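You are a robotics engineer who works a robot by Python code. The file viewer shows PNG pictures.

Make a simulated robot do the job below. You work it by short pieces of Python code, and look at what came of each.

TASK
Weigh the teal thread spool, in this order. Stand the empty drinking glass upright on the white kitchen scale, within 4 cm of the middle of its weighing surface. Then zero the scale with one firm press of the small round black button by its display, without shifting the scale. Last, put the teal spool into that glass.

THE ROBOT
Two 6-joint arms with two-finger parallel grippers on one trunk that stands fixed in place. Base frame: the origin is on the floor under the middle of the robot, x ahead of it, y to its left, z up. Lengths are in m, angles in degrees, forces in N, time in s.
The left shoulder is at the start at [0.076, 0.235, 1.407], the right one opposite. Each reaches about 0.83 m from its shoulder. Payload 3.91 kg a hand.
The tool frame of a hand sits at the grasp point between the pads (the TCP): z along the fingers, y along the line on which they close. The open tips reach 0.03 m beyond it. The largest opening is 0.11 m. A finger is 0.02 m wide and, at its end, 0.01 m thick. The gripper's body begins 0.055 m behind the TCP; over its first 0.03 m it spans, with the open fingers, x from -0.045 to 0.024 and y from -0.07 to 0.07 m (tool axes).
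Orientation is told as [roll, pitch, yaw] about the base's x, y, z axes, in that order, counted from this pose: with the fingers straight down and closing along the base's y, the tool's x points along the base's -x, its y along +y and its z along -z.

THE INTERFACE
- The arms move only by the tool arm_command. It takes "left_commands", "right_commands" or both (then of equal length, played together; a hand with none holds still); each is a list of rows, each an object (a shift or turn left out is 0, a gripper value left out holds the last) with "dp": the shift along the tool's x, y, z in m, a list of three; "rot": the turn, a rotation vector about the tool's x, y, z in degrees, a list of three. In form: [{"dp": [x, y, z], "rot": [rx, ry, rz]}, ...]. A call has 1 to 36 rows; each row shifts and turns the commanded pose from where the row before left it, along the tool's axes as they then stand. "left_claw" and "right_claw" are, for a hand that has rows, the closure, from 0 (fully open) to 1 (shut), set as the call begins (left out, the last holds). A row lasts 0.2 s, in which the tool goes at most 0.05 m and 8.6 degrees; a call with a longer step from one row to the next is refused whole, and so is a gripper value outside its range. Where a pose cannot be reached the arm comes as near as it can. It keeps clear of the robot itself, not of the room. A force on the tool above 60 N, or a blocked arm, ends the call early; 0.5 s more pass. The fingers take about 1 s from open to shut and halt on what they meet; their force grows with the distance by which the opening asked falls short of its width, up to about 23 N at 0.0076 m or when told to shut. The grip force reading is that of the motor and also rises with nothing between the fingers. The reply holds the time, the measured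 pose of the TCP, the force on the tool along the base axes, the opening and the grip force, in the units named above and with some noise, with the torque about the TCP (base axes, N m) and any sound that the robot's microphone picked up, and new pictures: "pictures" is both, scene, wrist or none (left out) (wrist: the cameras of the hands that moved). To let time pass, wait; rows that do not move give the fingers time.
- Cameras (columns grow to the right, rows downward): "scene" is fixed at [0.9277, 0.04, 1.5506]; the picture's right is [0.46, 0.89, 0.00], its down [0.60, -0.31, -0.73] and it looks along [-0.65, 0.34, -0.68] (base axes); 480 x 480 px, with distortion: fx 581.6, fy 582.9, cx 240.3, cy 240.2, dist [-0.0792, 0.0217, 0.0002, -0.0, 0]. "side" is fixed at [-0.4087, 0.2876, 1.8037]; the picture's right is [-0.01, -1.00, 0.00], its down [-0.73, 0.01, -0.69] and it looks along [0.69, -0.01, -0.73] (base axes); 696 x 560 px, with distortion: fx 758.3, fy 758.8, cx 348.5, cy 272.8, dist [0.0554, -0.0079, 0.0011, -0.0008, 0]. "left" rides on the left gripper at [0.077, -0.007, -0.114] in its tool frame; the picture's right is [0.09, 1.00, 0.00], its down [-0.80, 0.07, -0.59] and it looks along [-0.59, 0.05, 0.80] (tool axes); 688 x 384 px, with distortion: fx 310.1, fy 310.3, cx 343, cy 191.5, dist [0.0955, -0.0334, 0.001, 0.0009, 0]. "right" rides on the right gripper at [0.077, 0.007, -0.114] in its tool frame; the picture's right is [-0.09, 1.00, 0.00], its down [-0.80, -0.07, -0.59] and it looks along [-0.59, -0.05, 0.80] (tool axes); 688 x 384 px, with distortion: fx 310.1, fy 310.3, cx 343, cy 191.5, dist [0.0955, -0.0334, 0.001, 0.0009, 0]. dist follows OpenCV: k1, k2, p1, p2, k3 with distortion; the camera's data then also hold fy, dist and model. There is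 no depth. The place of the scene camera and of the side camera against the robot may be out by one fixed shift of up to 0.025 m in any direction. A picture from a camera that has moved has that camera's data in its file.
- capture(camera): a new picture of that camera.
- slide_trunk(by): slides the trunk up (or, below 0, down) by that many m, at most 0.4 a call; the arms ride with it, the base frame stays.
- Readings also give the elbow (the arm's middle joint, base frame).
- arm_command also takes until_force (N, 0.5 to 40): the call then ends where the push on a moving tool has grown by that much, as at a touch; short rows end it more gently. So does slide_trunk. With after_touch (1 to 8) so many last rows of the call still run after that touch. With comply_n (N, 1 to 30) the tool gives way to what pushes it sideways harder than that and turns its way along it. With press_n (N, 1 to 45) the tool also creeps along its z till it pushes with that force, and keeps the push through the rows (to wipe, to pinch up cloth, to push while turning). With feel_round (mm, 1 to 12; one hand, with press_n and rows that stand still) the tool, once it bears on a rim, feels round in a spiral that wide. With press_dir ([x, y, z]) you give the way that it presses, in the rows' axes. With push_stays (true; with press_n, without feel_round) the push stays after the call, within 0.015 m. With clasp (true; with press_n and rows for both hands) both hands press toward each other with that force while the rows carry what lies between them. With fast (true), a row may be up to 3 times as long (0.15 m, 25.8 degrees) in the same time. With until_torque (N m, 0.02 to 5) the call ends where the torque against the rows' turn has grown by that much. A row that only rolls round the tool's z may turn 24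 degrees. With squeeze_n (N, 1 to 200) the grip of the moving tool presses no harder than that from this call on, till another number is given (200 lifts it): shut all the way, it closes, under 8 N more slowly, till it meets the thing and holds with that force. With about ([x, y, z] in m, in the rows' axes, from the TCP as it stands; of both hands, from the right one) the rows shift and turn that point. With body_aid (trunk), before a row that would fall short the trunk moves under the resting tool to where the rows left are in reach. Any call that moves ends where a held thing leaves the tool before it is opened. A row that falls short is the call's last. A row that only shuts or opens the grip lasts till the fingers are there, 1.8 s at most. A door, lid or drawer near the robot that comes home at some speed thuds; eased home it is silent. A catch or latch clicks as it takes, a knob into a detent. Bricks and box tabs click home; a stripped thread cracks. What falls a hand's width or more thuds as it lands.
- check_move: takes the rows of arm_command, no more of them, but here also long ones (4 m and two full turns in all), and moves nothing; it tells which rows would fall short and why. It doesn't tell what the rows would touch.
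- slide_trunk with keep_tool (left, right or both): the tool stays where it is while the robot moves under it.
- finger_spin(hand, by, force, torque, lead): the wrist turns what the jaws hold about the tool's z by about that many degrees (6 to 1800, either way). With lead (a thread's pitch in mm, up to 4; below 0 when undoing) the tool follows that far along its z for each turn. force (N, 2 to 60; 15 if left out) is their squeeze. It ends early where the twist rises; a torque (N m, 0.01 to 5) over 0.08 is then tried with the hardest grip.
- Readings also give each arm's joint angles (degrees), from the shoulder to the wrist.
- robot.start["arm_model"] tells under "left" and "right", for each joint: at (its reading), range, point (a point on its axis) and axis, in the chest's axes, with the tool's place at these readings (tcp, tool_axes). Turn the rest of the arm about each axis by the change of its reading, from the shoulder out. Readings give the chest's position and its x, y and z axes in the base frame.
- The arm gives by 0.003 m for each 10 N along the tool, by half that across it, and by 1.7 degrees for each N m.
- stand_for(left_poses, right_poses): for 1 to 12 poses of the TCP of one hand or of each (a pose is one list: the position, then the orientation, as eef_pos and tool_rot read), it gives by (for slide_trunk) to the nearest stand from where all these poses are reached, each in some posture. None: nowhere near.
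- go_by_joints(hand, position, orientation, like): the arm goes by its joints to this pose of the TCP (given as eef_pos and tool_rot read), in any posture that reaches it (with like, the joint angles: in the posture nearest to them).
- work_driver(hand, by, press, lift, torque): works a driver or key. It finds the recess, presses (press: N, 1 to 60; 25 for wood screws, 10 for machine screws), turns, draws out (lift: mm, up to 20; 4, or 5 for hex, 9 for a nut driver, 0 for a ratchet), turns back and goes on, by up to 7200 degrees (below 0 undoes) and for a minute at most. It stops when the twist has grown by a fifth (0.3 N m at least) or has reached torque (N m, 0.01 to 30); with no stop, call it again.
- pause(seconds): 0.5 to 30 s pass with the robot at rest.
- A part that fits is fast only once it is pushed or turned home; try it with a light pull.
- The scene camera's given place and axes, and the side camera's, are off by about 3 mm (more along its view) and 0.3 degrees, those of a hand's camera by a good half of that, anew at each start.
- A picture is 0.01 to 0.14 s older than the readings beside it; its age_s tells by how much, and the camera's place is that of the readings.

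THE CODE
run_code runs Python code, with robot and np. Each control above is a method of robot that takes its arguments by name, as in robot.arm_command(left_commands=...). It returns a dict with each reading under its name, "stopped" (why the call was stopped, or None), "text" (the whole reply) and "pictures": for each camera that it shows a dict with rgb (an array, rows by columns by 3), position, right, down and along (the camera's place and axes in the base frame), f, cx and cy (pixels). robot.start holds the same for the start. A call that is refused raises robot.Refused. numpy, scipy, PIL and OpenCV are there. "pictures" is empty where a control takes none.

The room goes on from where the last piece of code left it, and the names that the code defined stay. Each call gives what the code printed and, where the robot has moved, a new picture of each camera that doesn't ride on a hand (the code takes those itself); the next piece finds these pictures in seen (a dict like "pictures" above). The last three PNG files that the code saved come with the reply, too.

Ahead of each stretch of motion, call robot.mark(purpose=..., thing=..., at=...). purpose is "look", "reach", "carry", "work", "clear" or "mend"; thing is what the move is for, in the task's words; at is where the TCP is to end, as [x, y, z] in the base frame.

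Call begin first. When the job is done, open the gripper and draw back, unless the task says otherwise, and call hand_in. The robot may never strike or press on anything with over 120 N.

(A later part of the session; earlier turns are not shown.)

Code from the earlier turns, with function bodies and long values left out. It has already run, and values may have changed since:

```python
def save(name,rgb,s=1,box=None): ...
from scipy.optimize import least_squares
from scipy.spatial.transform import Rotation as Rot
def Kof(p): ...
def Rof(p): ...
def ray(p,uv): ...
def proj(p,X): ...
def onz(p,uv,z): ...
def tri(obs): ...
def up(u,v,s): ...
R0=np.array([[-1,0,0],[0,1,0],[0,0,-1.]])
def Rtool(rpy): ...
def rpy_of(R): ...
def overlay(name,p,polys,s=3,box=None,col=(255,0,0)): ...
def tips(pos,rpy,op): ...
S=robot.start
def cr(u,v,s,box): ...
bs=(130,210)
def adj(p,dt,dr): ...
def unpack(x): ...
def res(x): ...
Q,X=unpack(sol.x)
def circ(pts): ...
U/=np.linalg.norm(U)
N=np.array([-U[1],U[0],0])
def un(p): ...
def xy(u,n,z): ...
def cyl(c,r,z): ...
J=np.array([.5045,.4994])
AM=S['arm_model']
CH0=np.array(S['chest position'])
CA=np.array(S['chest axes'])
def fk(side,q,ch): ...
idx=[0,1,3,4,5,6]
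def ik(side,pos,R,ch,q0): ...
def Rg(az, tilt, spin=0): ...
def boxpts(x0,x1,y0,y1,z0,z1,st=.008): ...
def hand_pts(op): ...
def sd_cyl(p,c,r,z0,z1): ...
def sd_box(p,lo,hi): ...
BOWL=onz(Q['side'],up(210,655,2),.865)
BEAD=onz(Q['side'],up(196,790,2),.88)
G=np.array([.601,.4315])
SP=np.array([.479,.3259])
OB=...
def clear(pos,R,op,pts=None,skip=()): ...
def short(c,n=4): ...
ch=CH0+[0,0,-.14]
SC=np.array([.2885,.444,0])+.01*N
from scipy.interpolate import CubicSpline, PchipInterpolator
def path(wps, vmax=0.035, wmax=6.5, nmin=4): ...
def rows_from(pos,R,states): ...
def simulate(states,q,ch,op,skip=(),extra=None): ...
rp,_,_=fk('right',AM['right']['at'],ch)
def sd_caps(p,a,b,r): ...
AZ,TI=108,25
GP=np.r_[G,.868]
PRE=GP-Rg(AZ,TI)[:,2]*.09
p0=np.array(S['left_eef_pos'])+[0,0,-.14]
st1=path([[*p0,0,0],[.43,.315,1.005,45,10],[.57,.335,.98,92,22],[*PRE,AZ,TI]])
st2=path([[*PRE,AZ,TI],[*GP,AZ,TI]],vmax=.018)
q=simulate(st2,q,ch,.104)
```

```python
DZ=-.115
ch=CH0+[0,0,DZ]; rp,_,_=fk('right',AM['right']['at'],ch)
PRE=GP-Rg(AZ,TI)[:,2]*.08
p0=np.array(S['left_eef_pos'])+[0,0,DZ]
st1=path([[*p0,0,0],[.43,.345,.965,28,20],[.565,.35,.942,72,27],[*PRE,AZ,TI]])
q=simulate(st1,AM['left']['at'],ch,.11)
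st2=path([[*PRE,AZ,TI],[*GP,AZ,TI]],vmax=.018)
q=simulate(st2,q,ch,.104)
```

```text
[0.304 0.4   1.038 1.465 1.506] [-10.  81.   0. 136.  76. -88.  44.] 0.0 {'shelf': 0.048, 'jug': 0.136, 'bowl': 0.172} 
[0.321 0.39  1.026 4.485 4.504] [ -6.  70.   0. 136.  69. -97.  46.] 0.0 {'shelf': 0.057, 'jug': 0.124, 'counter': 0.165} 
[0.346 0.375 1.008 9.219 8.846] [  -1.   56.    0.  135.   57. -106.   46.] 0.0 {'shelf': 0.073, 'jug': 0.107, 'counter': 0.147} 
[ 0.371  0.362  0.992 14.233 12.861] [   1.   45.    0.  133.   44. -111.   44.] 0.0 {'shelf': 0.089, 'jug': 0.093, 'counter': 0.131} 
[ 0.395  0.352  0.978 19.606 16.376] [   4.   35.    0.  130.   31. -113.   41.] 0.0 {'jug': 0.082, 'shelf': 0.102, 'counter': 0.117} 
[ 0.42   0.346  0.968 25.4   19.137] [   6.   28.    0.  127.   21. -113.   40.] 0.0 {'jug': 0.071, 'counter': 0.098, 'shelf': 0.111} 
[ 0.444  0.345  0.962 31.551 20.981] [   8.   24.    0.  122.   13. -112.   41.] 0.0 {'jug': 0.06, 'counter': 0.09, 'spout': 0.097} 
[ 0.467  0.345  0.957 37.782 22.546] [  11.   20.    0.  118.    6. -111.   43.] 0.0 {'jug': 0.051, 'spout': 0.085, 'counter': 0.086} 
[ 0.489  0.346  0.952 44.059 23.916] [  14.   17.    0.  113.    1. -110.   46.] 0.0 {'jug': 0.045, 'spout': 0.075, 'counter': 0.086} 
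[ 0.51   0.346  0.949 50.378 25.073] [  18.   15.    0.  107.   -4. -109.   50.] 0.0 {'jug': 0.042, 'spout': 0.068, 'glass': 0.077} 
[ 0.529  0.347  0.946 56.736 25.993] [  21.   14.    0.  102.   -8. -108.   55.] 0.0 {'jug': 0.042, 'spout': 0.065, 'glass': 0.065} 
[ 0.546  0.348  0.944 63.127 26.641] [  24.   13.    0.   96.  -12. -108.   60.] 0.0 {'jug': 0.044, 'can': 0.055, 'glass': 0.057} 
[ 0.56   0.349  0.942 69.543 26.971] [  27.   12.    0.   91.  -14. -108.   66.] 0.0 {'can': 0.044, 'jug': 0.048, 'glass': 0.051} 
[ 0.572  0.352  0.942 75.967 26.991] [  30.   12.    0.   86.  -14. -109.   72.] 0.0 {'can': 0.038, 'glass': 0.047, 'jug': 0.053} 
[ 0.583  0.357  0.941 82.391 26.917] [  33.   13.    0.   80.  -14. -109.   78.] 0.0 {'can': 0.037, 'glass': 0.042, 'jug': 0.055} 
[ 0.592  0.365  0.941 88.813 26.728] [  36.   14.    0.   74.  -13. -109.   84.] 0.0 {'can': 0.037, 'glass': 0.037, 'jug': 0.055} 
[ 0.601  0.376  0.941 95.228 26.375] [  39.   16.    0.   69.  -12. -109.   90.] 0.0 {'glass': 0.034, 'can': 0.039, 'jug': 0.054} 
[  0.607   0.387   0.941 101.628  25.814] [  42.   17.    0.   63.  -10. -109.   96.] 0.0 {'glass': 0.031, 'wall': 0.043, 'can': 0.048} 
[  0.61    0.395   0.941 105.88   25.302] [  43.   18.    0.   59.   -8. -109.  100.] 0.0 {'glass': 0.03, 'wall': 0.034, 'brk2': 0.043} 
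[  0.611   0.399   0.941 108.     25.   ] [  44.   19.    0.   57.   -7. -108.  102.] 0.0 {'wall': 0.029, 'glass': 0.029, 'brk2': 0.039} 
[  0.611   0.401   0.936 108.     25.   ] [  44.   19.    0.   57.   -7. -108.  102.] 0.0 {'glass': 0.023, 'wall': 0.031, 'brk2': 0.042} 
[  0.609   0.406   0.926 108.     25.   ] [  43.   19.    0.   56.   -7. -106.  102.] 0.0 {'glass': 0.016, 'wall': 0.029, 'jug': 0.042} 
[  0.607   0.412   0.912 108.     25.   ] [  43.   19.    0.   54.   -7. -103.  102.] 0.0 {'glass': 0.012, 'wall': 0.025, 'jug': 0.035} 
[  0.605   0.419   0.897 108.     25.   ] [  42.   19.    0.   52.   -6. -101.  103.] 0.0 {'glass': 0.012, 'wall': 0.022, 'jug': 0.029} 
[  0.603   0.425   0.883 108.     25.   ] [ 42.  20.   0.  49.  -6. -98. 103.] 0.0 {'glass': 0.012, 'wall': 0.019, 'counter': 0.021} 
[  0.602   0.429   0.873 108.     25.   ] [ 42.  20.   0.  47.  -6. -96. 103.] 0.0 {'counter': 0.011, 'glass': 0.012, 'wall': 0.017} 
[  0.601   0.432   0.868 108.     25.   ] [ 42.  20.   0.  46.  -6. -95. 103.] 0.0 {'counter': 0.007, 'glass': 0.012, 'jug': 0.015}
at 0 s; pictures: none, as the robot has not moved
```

```python
def show(r,keys=('clock','stopped','left_eef_pos','left_tool_rot','left_contact_force','left_moment','left_opening','left_finger_force','left_joint angles','left_elbow','chest position')):
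    print({k:r.get(k) for k in keys})
def cur(r): return np.array(r['left_eef_pos']),Rtool(r['left_tool_rot'])
robot.mark(purpose='reach',thing='empty drinking glass',at=GP.tolist())
r=robot.slide_trunk(by=DZ); show(r)
pos,R=cur(r)
st1=path([[*pos,0,0],[.43,.345,.965,28,20],[.565,.35,.942,72,27],[*PRE,AZ,TI]])
rows=rows_from(pos,R,st1)
c=robot.check_move(left_commands=rows); print(c['text'])
```

```text
{'clock': 1.9, 'stopped': None, 'left_eef_pos': [0.2942, 0.4032, 1.0437], 'left_tool_rot': [-0.1, 0.1, 0.0], 'left_contact_force': [0.0, 0.0, 0.9], 'left_moment': [0.01, 0.01, 0.01], 'left_opening': 0.11, 'left_finger_force': 0.0, 'left_joint angles': [-14.2, 89.5, 0.0, 137.0, 79.7, -80.7, 44.2], 'left_elbow': [0.0719, 0.5846, 1.2865], 'chest position': [0.0035, 0.0027, 1.2919]}
every row is in reach
at 2 s; pictures: scene, side
```

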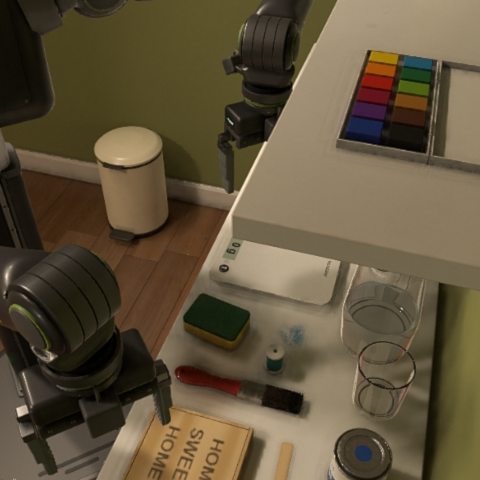

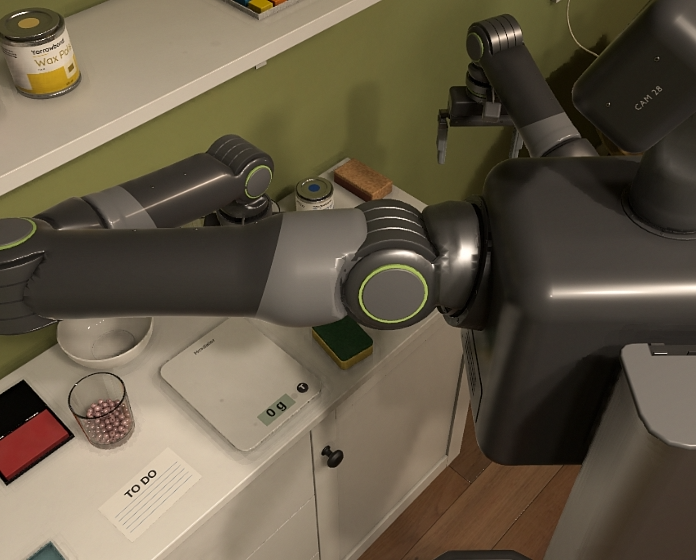

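```python
L1=robot.capture(camera='left')['pictures']['left']
save('a.png',L1['rgb'],2)
r=robot.arm_command(left_commands=rows,left_claw=0.04,pictures='wrist'); show(r)
L2=r['pictures']['left']
def adjL(p): return p
pl=[cyl(G,.0393,.891),cyl(G,.034,.798),cyl(J,.055,.83)]
overlay('b.png',L2,pl,2)
```

```text
{'clock': 7.2, 'stopped': None, 'left_eef_pos': [0.611, 0.3989, 0.9423], 'left_tool_rot': [-0.2, -25.0, 108.2], 'left_contact_force': [-0.2, 0.1, -0.4], 'left_moment': [0.0, 0.01, -0.02], 'left_opening': 0.1063, 'left_finger_force': 0.0, 'left_joint angles': [42.8, 18.8, 0.0, 60.9, -7.2, -110.2, 101.8], 'left_elbow': [0.3446, 0.3208, 1.0683], 'chest position': [0.006, 0.0021, 1.2905]}
at 7 s; pictures: scene, side, a.png, b.png
```

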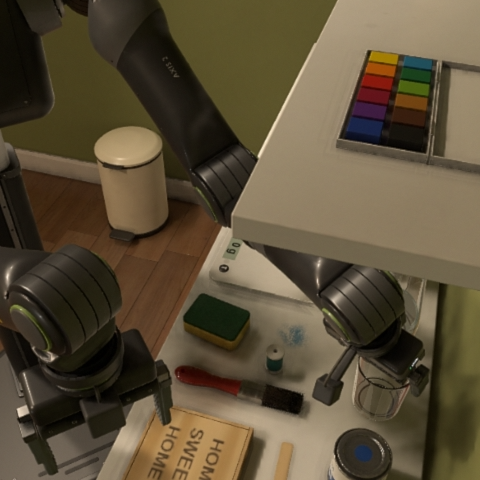

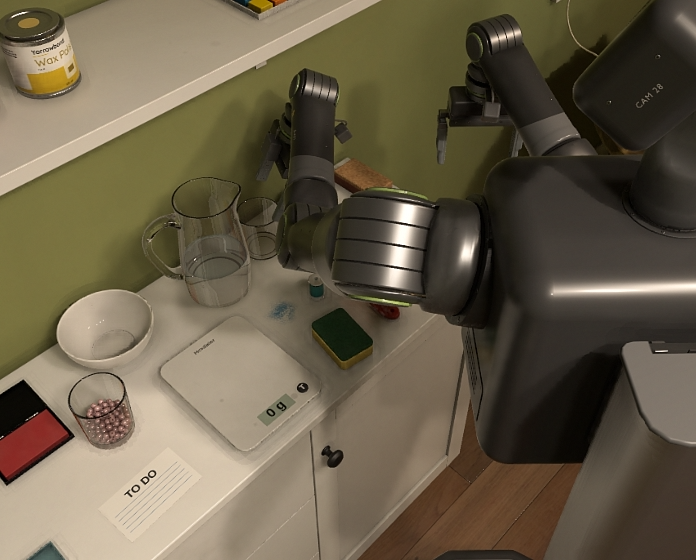

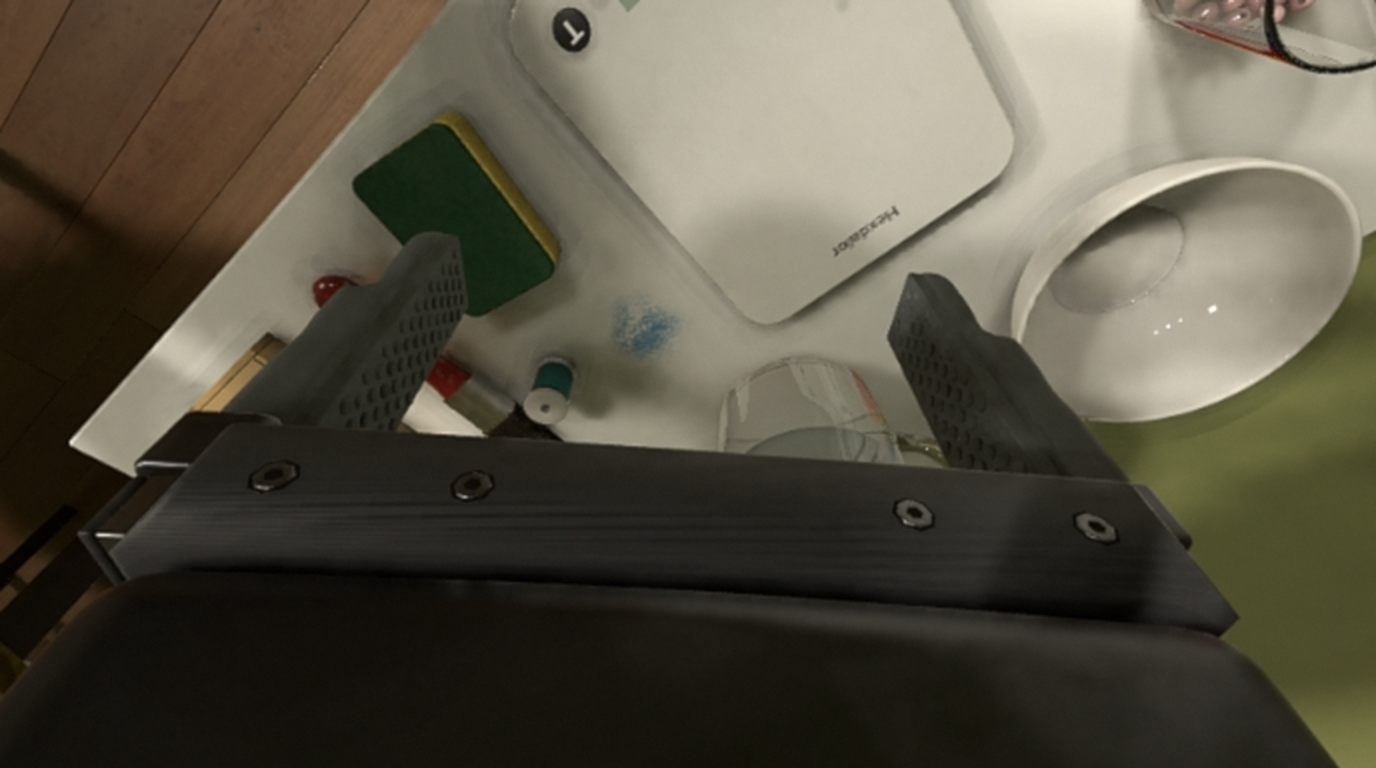

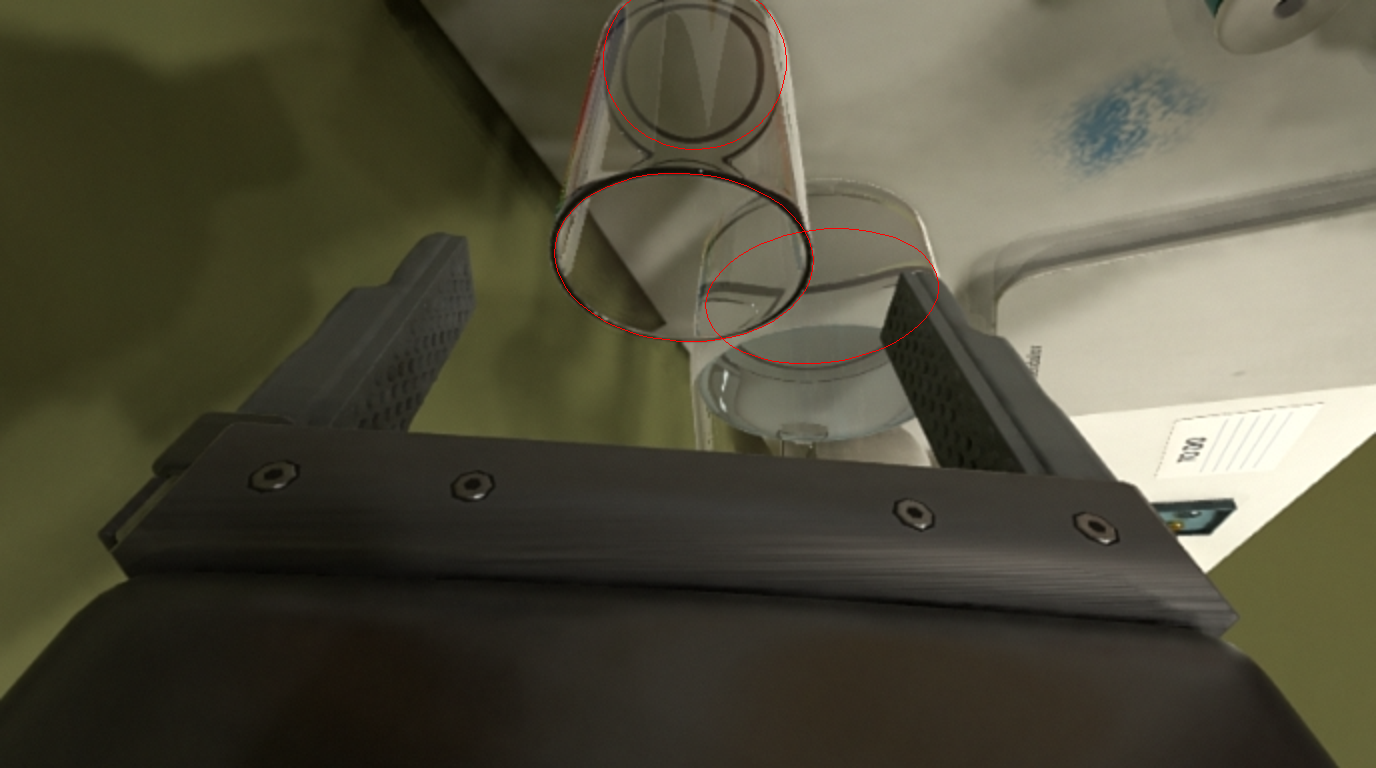

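```python
pos,R=cur(r)
rows=rows_from(pos,R,path([[*pos,AZ,TI],[*GP,AZ,TI]],vmax=.018))
r=robot.arm_command(left_commands=rows); show(r)
if r['stopped'] is None and np.linalg.norm(r['left_contact_force'])<3:
    r=robot.arm_command(left_commands=[{}],left_claw=1.0,squeeze_n=16,pictures='wrist'); show(r)
    overlay('b.png',r['pictures']['left'],[cyl(G,.0393,.891),cyl(G,.034,.798)],2)
```

```text
{'clock': 9.0, 'stopped': None, 'left_eef_pos': [0.601, 0.4315, 0.8674], 'left_tool_rot': [0.0, -25.0, 108.1], 'left_contact_force': [0.2, -0.5, 0.0], 'left_moment': [-0.01, 0.02, 0.0], 'left_opening': 0.1063, 'left_finger_force': 0.2, 'left_joint angles': [40.3, 19.8, 0.0, 49.5, -5.9, -96.5, 103.0], 'left_elbow': [0.3328, 0.3297, 1.0586], 'chest position': [0.0061, 0.0024, 1.2905]}
{'clock': 11.3, 'stopped': None, 'left_eef_pos': [0.6008, 0.4318, 0.8675], 'left_tool_rot': [0.3, -25.0, 107.9], 'left_contact_force': [-0.9, 0.5, -0.1], 'left_moment': [0.03, -0.04, -0.01], 'left_opening': 0.0777, 'left_finger_force': 13.9, 'left_joint angles': [40.5, 19.9, 0.0, 49.1, -5.9, -96.7, 102.9], 'left_elbow': [0.3322, 0.3279, 1.0601], 'chest position': [0.0061, 0.0024, 1.2905]}
at 11 s; pictures: scene, side, b.png
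```

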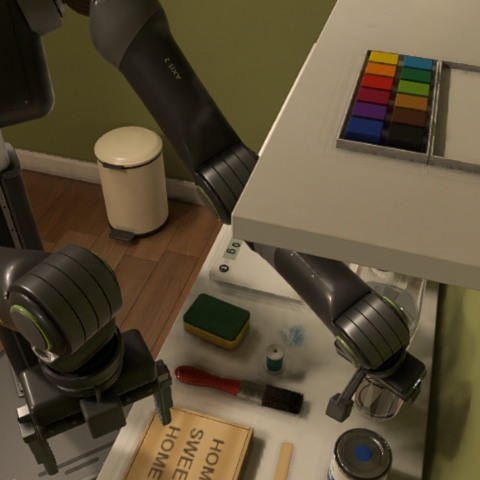

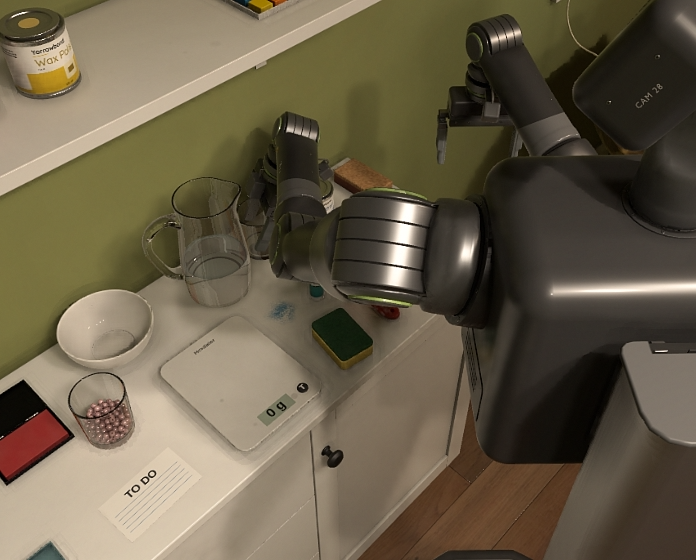

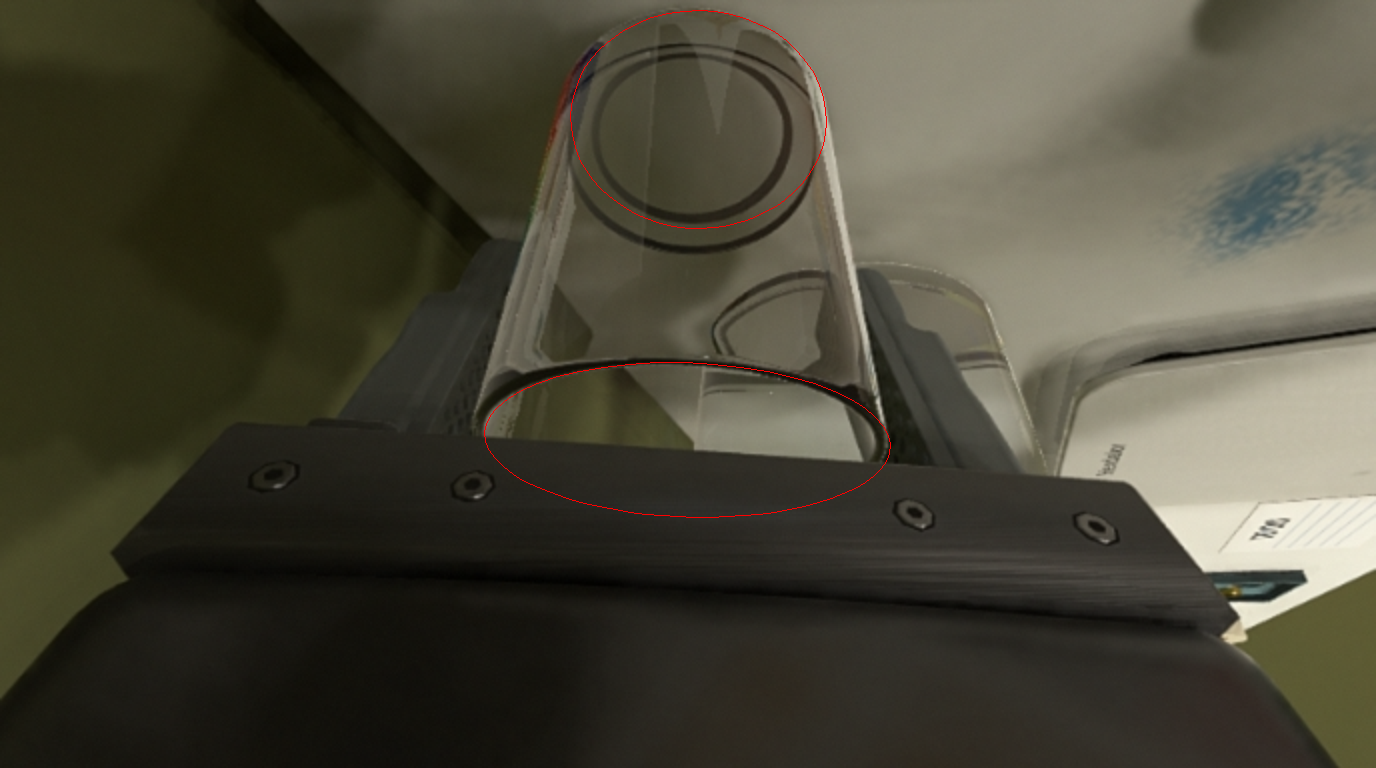

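```python
pos,R=cur(r); ch=np.array(r['chest position'])
gp=np.vstack([cyl((0,0),.034+.006*t,-.0695+.093*t) for t in np.linspace(0,1,8)])
OB['spool']=lambda p:sd_cyl(p,SP,.015,.79,.843)
OB['sponge']=lambda p:sd_box(p,(-0.0,.39,.79),(.10,.52,.83))
def gl(st):
    p=gp+st[:3]; return short({k:OB[k](p).min() for k in('jug','spout','can','wall','spool','sponge','bowl')},2)
AZP=45
st3=path([[*pos,AZ,TI],[.605,.418,.903,105,TI],[.555,.358,.937,72,TI],[.44,.365,.94,47,TI],[.325,.435,.93,AZP,TI],[SC[0],SC[1],.897,AZP,TI]],vmax=.028,wmax=6)
q=simulate(st3,r['left_joint angles'],ch,.078,skip=('glass',),extra=gl)
rows=rows_from(pos,R,st3);print(len(rows),robot.check_move(left_commands=rows)['text'])
```

```text
[  0.602   0.429   0.876 107.564  25.   ] [ 41.  20.   0.  49.  -6. -97. 102.] 0.0 {'counter': 0.015, 'jug': 0.02, 'wall': 0.022} {'jug': 0.022, 'wall': 0.043}
[  0.604   0.423   0.893 106.386  25.   ] [  41.   20.    0.   52.   -6. -100.  101.] 0.0 {'wall': 0.025, 'jug': 0.025, 'counter': 0.031} {'jug': 0.028, 'can': 0.043}
[  0.603   0.408   0.912 101.732  25.   ] [  40.   19.    0.   60.   -7. -104.   97.] 0.0 {'jug': 0.035, 'spout': 0.037, 'wall': 0.04} {'can': 0.034, 'jug': 0.037}
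[ 0.597  0.393  0.921 95.954 25.   ] [  37.   18.    0.   67.   -8. -106.   91.] 0.0 {'can': 0.041, 'jug': 0.041, 'spout': 0.042} {'can': 0.03, 'jug': 0.043}
[ 0.589  0.38   0.927 90.176 25.   ] [  35.   16.    0.   73.   -9. -108.   86.] 0.0 {'can': 0.036, 'jug': 0.046, 'spout': 0.047} {'can': 0.031, 'spout': 0.045}
[ 0.58   0.37   0.932 84.397 25.   ] [  32.   15.    0.   79.  -10. -109.   81.] 0.0 {'can': 0.037, 'jug': 0.049, 'spout': 0.052} {'can': 0.036, 'spout': 0.046}
[ 0.569  0.362  0.935 78.619 25.   ] [  30.   15.    0.   85.  -10. -109.   75.] 0.0 {'can': 0.043, 'jug': 0.051, 'spout': 0.055} {'can': 0.044, 'spout': 0.047}
[ 0.557  0.358  0.937 72.841 25.   ] [  27.   15.    0.   90.  -10. -109.   70.] 0.0 {'jug': 0.049, 'can': 0.052, 'spout': 0.055} {'spool': 0.043, 'spout': 0.046}
[ 0.541  0.358  0.938 67.062 25.   ] [  24.   15.    0.   95.   -9. -109.   65.] 0.0 {'jug': 0.044, 'spout': 0.054, 'can': 0.066} {'spool': 0.033, 'spout': 0.043}
[ 0.522  0.359  0.939 61.284 25.   ] [  20.   16.    0.  101.   -6. -109.   60.] 0.0 {'jug': 0.041, 'spout': 0.056, 'spool': 0.076} {'spool': 0.027, 'spout': 0.043}
[ 0.498  0.36   0.939 55.506 25.   ] [  16.   17.    0.  108.   -4. -109.   55.] 0.0 {'jug': 0.042, 'spout': 0.063, 'spool': 0.076} {'spool': 0.027, 'jug': 0.041}
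[ 0.471  0.362  0.94  50.326 25.   ] [  11.   19.    0.  114.   -1. -109.   52.] 0.0 {'jug': 0.048, 'spool': 0.067, 'spout': 0.076} {'spool': 0.027, 'jug': 0.043}
[ 0.444  0.365  0.94  47.19  25.   ] [   7.   21.    0.  119.    2. -109.   51.] 0.0 {'jug': 0.06, 'spool': 0.066, 'counter': 0.079} {'spool': 0.028, 'sponge': 0.044}
[ 0.418  0.371  0.94  46.378 25.   ] [   2.   23.    0.  124.    5. -109.   52.] 0.0 {'spool': 0.066, 'jug': 0.073, 'counter': 0.078} {'spool': 0.038, 'sponge': 0.04}
[ 0.395  0.384  0.939 45.822 25.   ] [  -2.   28.    0.  127.    9. -107.   55.] 0.0 {'spool': 0.075, 'counter': 0.077, 'jug': 0.083} {'sponge': 0.039, 'spool': 0.06}
[ 0.373  0.4    0.937 45.419 25.   ] [  -7.   34.    0.  129.   14. -104.   58.] 0.0 {'counter': 0.076, 'sponge': 0.081, 'jug': 0.085} {'sponge': 0.038, 'jug': 0.067}
[ 0.352  0.416  0.935 45.144 25.   ] [-12.  40.   0. 130.  19. -99.  62.] 0.0 {'counter': 0.073, 'sponge': 0.078, 'jug': 0.087} {'sponge': 0.039, 'jug': 0.076}
[ 0.33   0.432  0.931 45.006 25.   ] [-17.  46.   0. 131.  22. -93.  66.] 0.0 {'counter': 0.07, 'sponge': 0.076, 'jug': 0.094} {'sponge': 0.05, 'jug': 0.089}
[ 0.31   0.443  0.918 45.    25.   ] [-22.  48.   0. 130.  22. -87.  68.] 0.0 {'counter': 0.057, 'sponge': 0.074, 'bowl': 0.096} {'sponge': 0.063, 'bowl': 0.101}
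[ 0.3    0.449  0.904 45.    25.   ] [-25.  47.   0. 129.  21. -83.  67.] 0.0 {'counter': 0.043, 'sponge': 0.071, 'bowl': 0.094} {'sponge': 0.07, 'bowl': 0.097}
[ 0.296  0.451  0.897 45.    25.   ] [-26.  47.   0. 128.  20. -82.  67.] 0.0 {'counter': 0.036, 'sponge': 0.07, 'bowl': 0.093} {'sponge': 0.075, 'bowl': 0.095}
21 every row is in reach
at 11 s; pictures: scene, side
```

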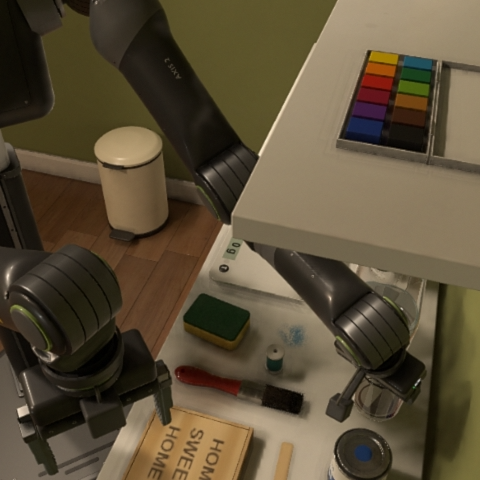

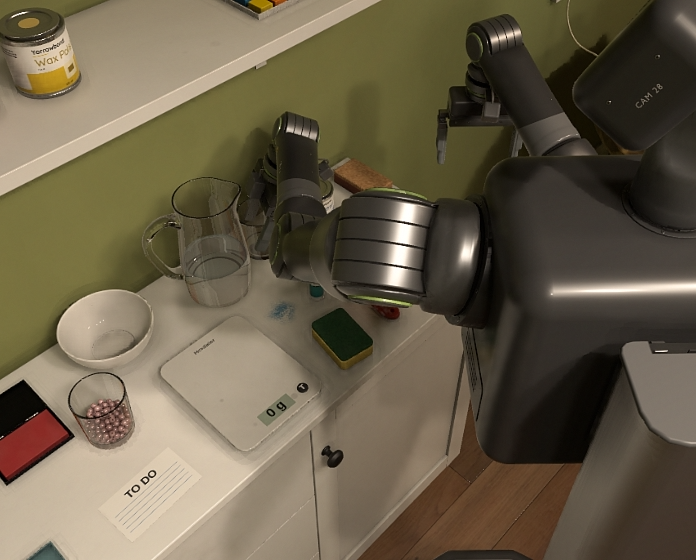

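```python
robot.mark(purpose='carry',thing='empty drinking glass',at=[float(SC[0]),float(SC[1]),.8875])
r=robot.arm_command(left_commands=rows,pictures='wrist'); show(r)
L3=r['pictures']['left'];pos,R=cur(r)
overlay('b.png',L3,[cyl(pos,.0393,pos[2]+.0235),cyl(pos,.034,pos[2]-.0695),np.array([[.268,.3454,.8195]])],2)
```

```text
{'clock': 15.9, 'stopped': None, 'left_eef_pos': [0.2954, 0.4521, 0.897], 'left_tool_rot': [0.2, -24.9, 44.6], 'left_contact_force': [-0.3, -0.4, -2.6], 'left_moment': [0.01, -0.01, -0.06], 'left_opening': 0.0777, 'left_finger_force': 13.3, 'left_joint angles': [-26.2, 46.3, 0.0, 128.7, 19.2, -82.3, 66.4], 'left_elbow': [-0.0412, 0.4803, 1.0698], 'chest position': [0.0035, 0.0046, 1.2901]}
at 16 s; pictures: scene, side, b.png
```

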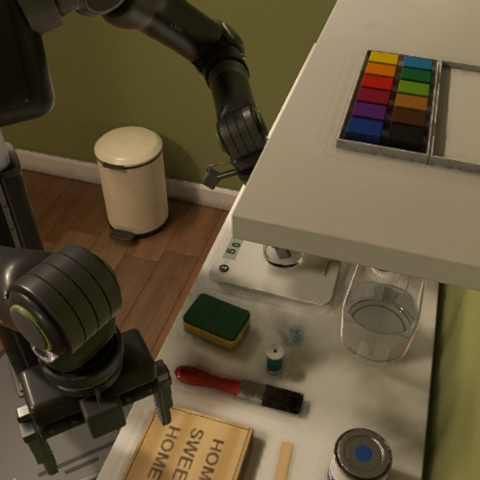

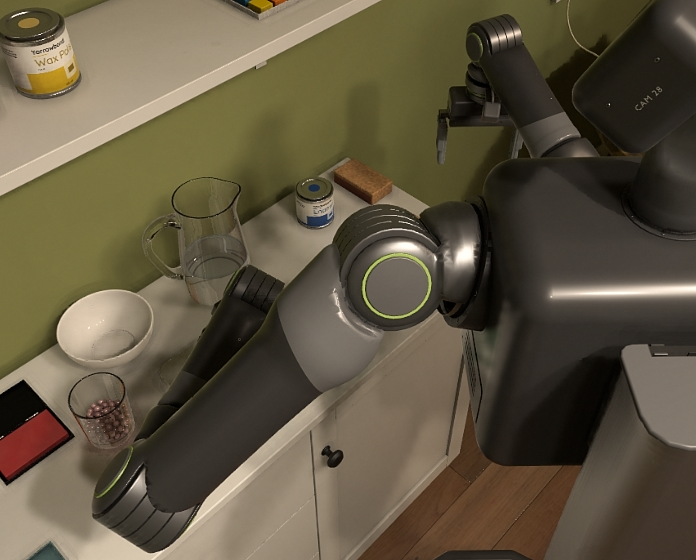

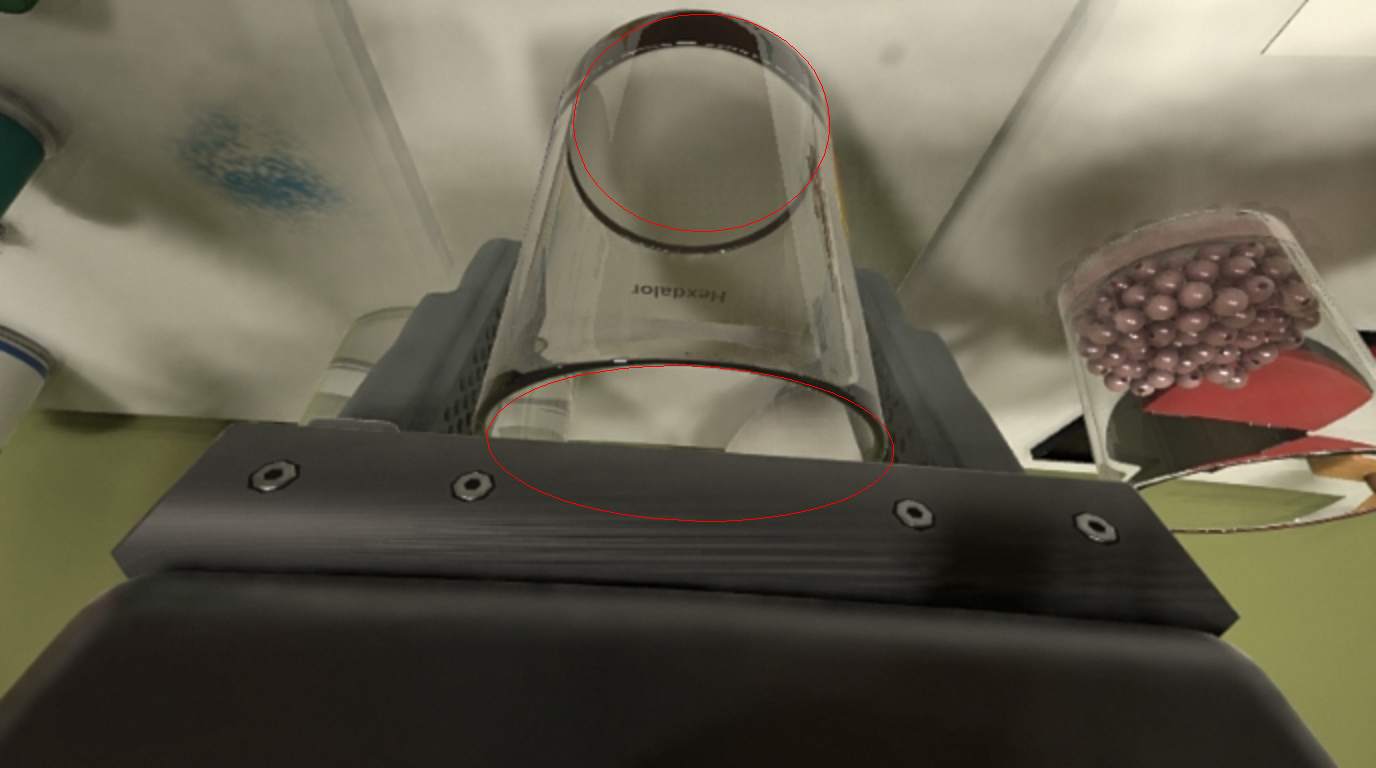

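```python
pos,R=cur(r)
rows=[{'dp':(R.T@np.array([0,0,-.002])).tolist()} for _ in range(8)]
r=robot.arm_command(left_commands=rows,until_force=3,pictures='wrist'); show(r)
save('b.png',r['pictures']['left']['rgb'],2)
```

```text
{'clock': 18.1, 'stopped': "stopped in row 8 (left hand): the force on the tool changed by as much as was asked; the commanded pose now lies on the row's line, as far along as the tool got", 'left_eef_pos': [0.2949, 0.453, 0.885], 'left_tool_rot': [0.3, -24.9, 44.6], 'left_contact_force': [-0.6, 0.3, -2.6], 'left_moment': [-0.02, 0.0, -0.04], 'left_opening': 0.0777, 'left_finger_force': 13.0, 'left_joint angles': [-26.2, 44.3, 0.0, 127.1, 17.8, -81.2, 64.7], 'left_elbow': [-0.0447, 0.4749, 1.0616], 'chest position': [0.0036, 0.0047, 1.2901]}
at 18 s; pictures: scene, side, b.png
```

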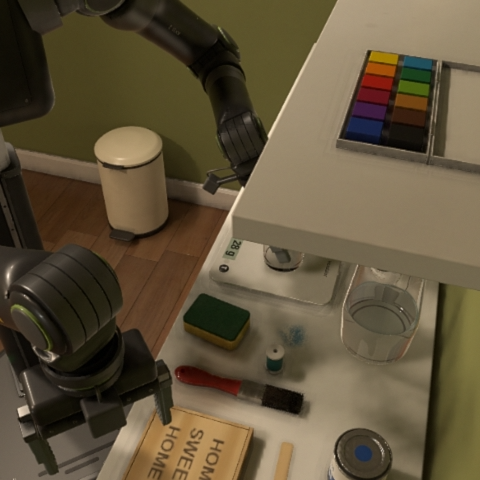

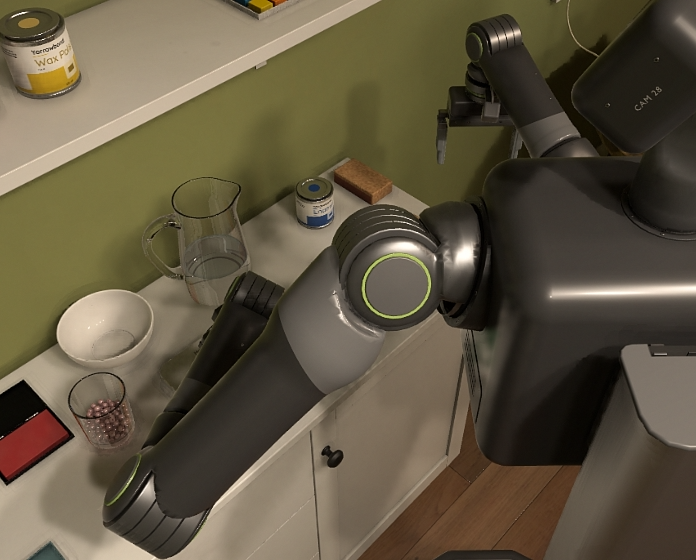

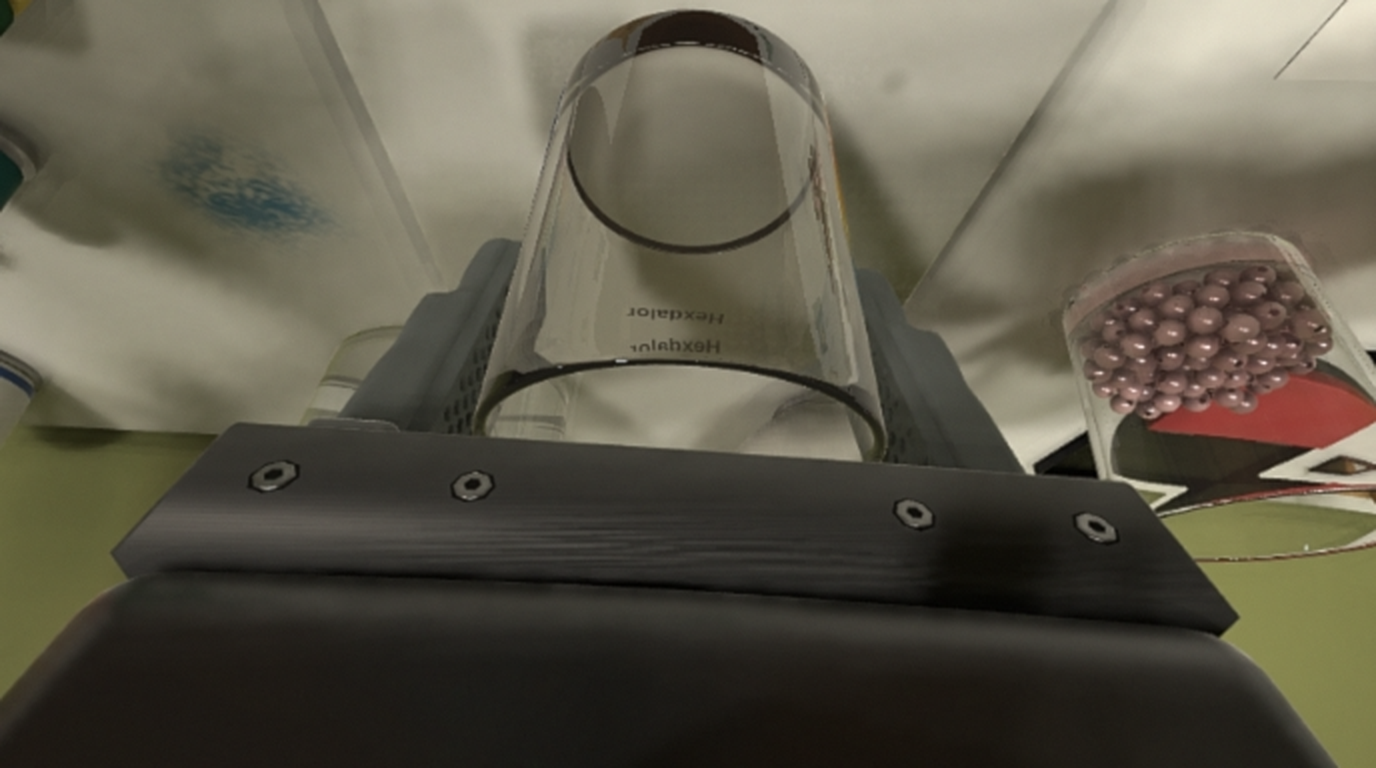

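```python
pos,R=cur(r); G2=pos[:2].copy(); ZS=pos[2]-.0695; ZR=ZS+.093
OB['glass']=lambda p:sd_cyl(p,G2,.040,.79,ZR)
BACK=pos-R[:,2]*.07
robot.mark(purpose='clear',thing='empty drinking glass',at=BACK.tolist())
rows=[{}]+rows_from(pos,R,path([[*pos,AZP,TI],[*BACK,AZP,TI]],vmax=.022))
r=robot.arm_command(left_commands=rows,left_claw=0.06,pictures='wrist'); show(r)
L4=r['pictures']['left']
overlay('b.png',L4,[cyl(G2,.0393,ZR),cyl(G2,.034,ZS),np.array([[.268,.3454,.8195]])],2)
save('a.png',robot.capture(camera='scene')['pictures']['scene']['rgb'],6,(190,210,360,330))
```

```text
{'clock': 20.4, 'stopped': None, 'left_eef_pos': [0.273, 0.4297, 0.9492], 'left_tool_rot': [-0.2, -25.4, 45.2], 'left_contact_force': [-0.8, -0.2, 0.2], 'left_moment': [-0.01, 0.01, -0.01], 'left_opening': 0.1038, 'left_finger_force': 0.0, 'left_joint angles': [-28.8, 54.1, 0.0, 140.6, 22.5, -88.9, 76.6], 'left_elbow': [-0.037, 0.5142, 1.1118], 'chest position': [0.0034, 0.0044, 1.2901]}
at 20 s; pictures: scene, side, b.png, a.png
```

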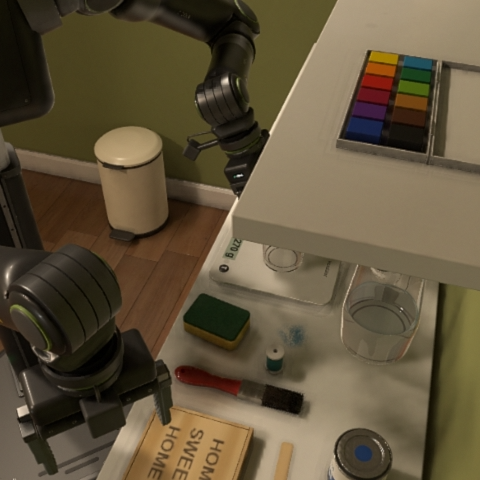

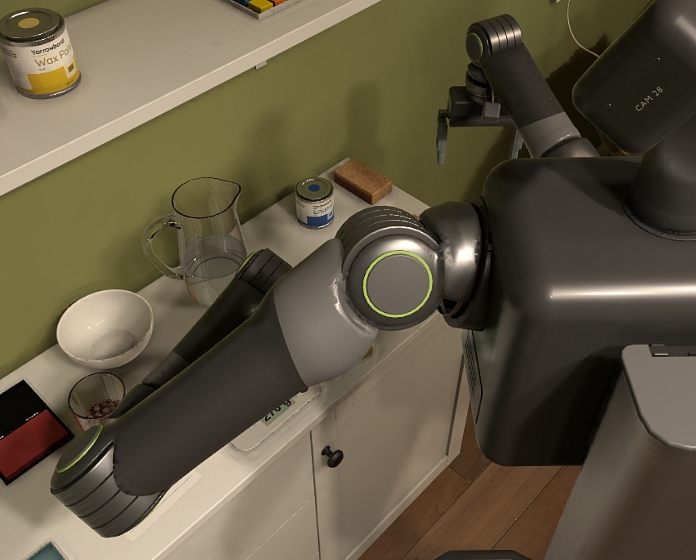

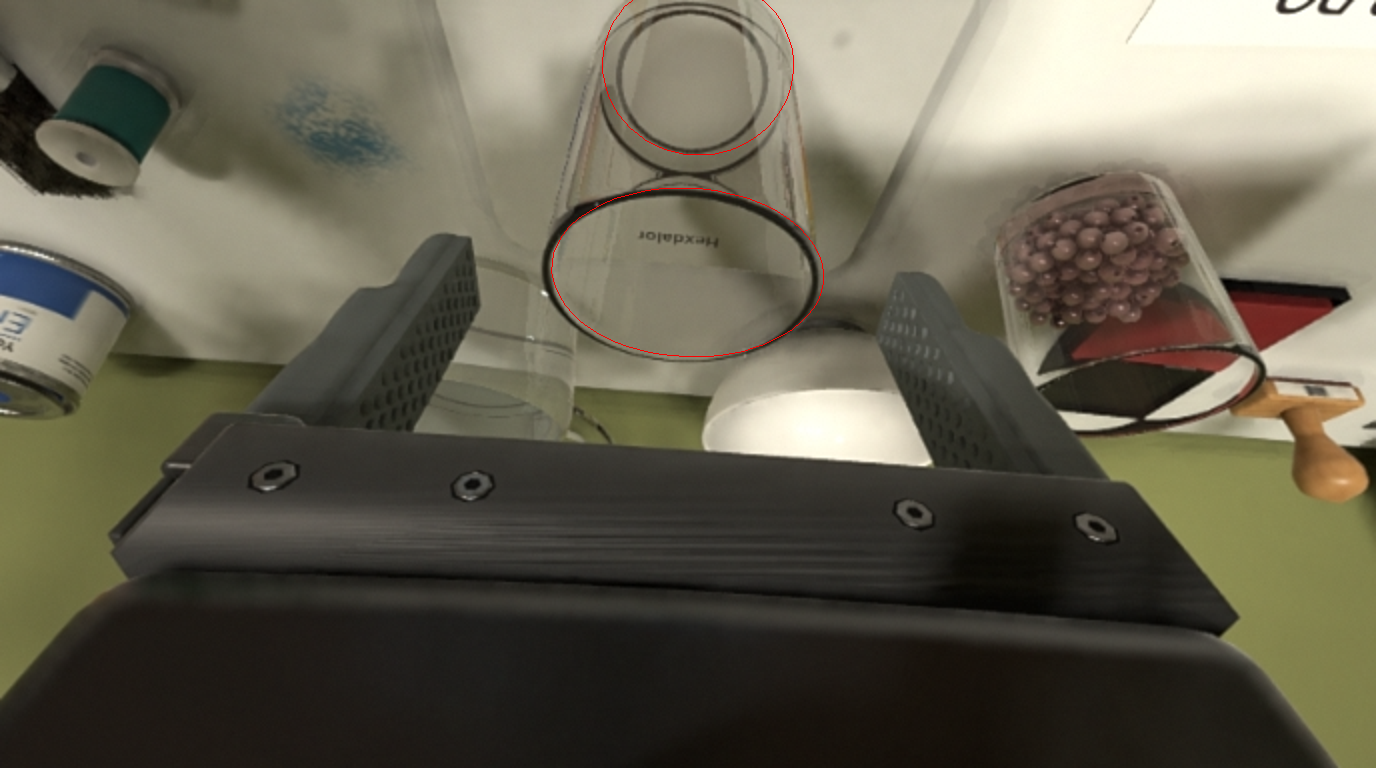

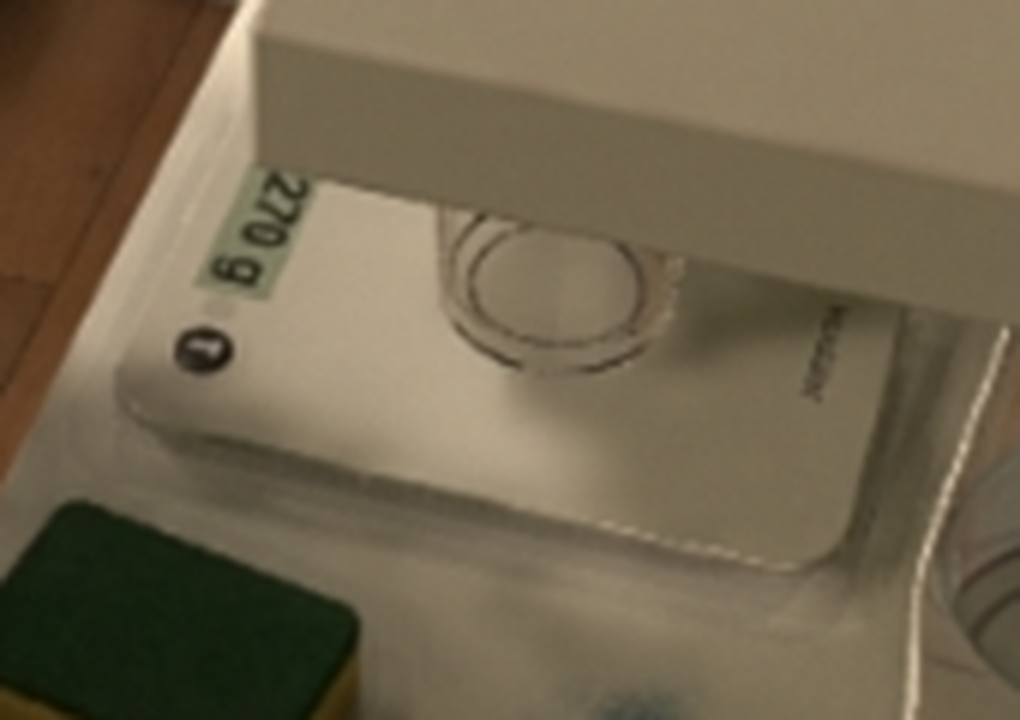

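```python
print(tri([(Q['scene'],up(559,670,2.5)),(Q['side'],cr(862,889,5,bs)),(L1,up(571.5,30,2))]))
print(tri([(Q['scene'],up(688,878,2.5)),(Q['side'],cr(932,343,5,bs)),(L1,up(545,408,2)),(L4,up(86,158,2)),(L2,up(1289,5,2))]))
BT=np.array([.268,.3454,.819])
pos,R=cur(r)
AB=np.array([BT[0],BT[1],BT[2]+.03+.015])
st4=path([[*pos,45,25],[.272,.378,.925,45,13],[.268,.349,.885,45,3],[*AB,45,0]],vmax=.022,wmax=5)
def gl2(st): return [round(float(OB['glass'](hand_pts(o)@Rg(st[3],st[4]).T+st[:3]).min()),3) for o in(.1,.05,0)]
q=simulate(st4,r['left_joint angles'],ch,.05,extra=gl2)
rows=rows_from(pos,R,st4);print(len(rows),robot.check_move(left_commands=rows)['text'])
```

```text
(array([0.2672, 0.3453, 0.8195]), [array([ 0.3, -0.1]), array([0.4, 0.2]), array([0.1, 0.2])])
(array([0.4797, 0.3262, 0.8421]), [array([0.1, 0.1]), array([-0. , -0.2]), array([0.3, 0.2]), array([-1.2, -1.5]), array([-0.1,  1.2])])
[ 0.273  0.423  0.948 45.    23.588] [-28.  54.   0. 140.  25. -90.  76.] 0.0 {'glass': 0.008, 'counter': 0.086, 'sponge': 0.111} [0.016, 0.008, 0.008]
[ 0.273  0.409  0.943 45.    20.706] [-25.  50.   0. 140.  26. -94.  73.] 0.0 {'glass': 0.006, 'counter': 0.081, 'sponge': 0.101} [0.011, 0.006, 0.006]
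[ 0.272  0.39   0.933 45.    16.209] [-22.  44.   0. 139.  28. -99.  70.] 0.0 {'glass': 0.003, 'counter': 0.072, 'sponge': 0.086} [0.008, 0.003, 0.006]
[ 0.272  0.373  0.92  45.    11.446] [ -20.   39.    0.  137.   29. -103.   67.] 0.0 {'glass': 0.018, 'counter': 0.059, 'sponge': 0.069} [0.018, 0.018, 0.025]
[ 0.269  0.359  0.904 45.     7.05 ] [ -19.   35.    0.  135.   29. -106.   64.] 0.0 {'glass': 0.032, 'counter': 0.043, 'sponge': 0.051} [0.031, 0.032, 0.04]
[ 0.268  0.349  0.885 45.     3.034] [ -19.   32.    0.  131.   30. -106.   61.] 0.0 {'counter': 0.025, 'sponge': 0.032, 'glass': 0.042} [0.041, 0.042, 0.043]
[ 0.268  0.346  0.871 45.     0.888] [ -18.   30.    0.  129.   30. -105.   59.] 0.0 {'counter': 0.011, 'sponge': 0.022, 'glass': 0.03} [0.03, 0.03, 0.03]
[ 0.268  0.345  0.864 45.     0.   ] [ -18.   29.    0.  127.   30. -105.   59.] 0.0 {'counter': 0.004, 'sponge': 0.019, 'glass': 0.024} [0.024, 0.024, 0.024]
8 every row is in reach
at 20 s; pictures: scene, side
```

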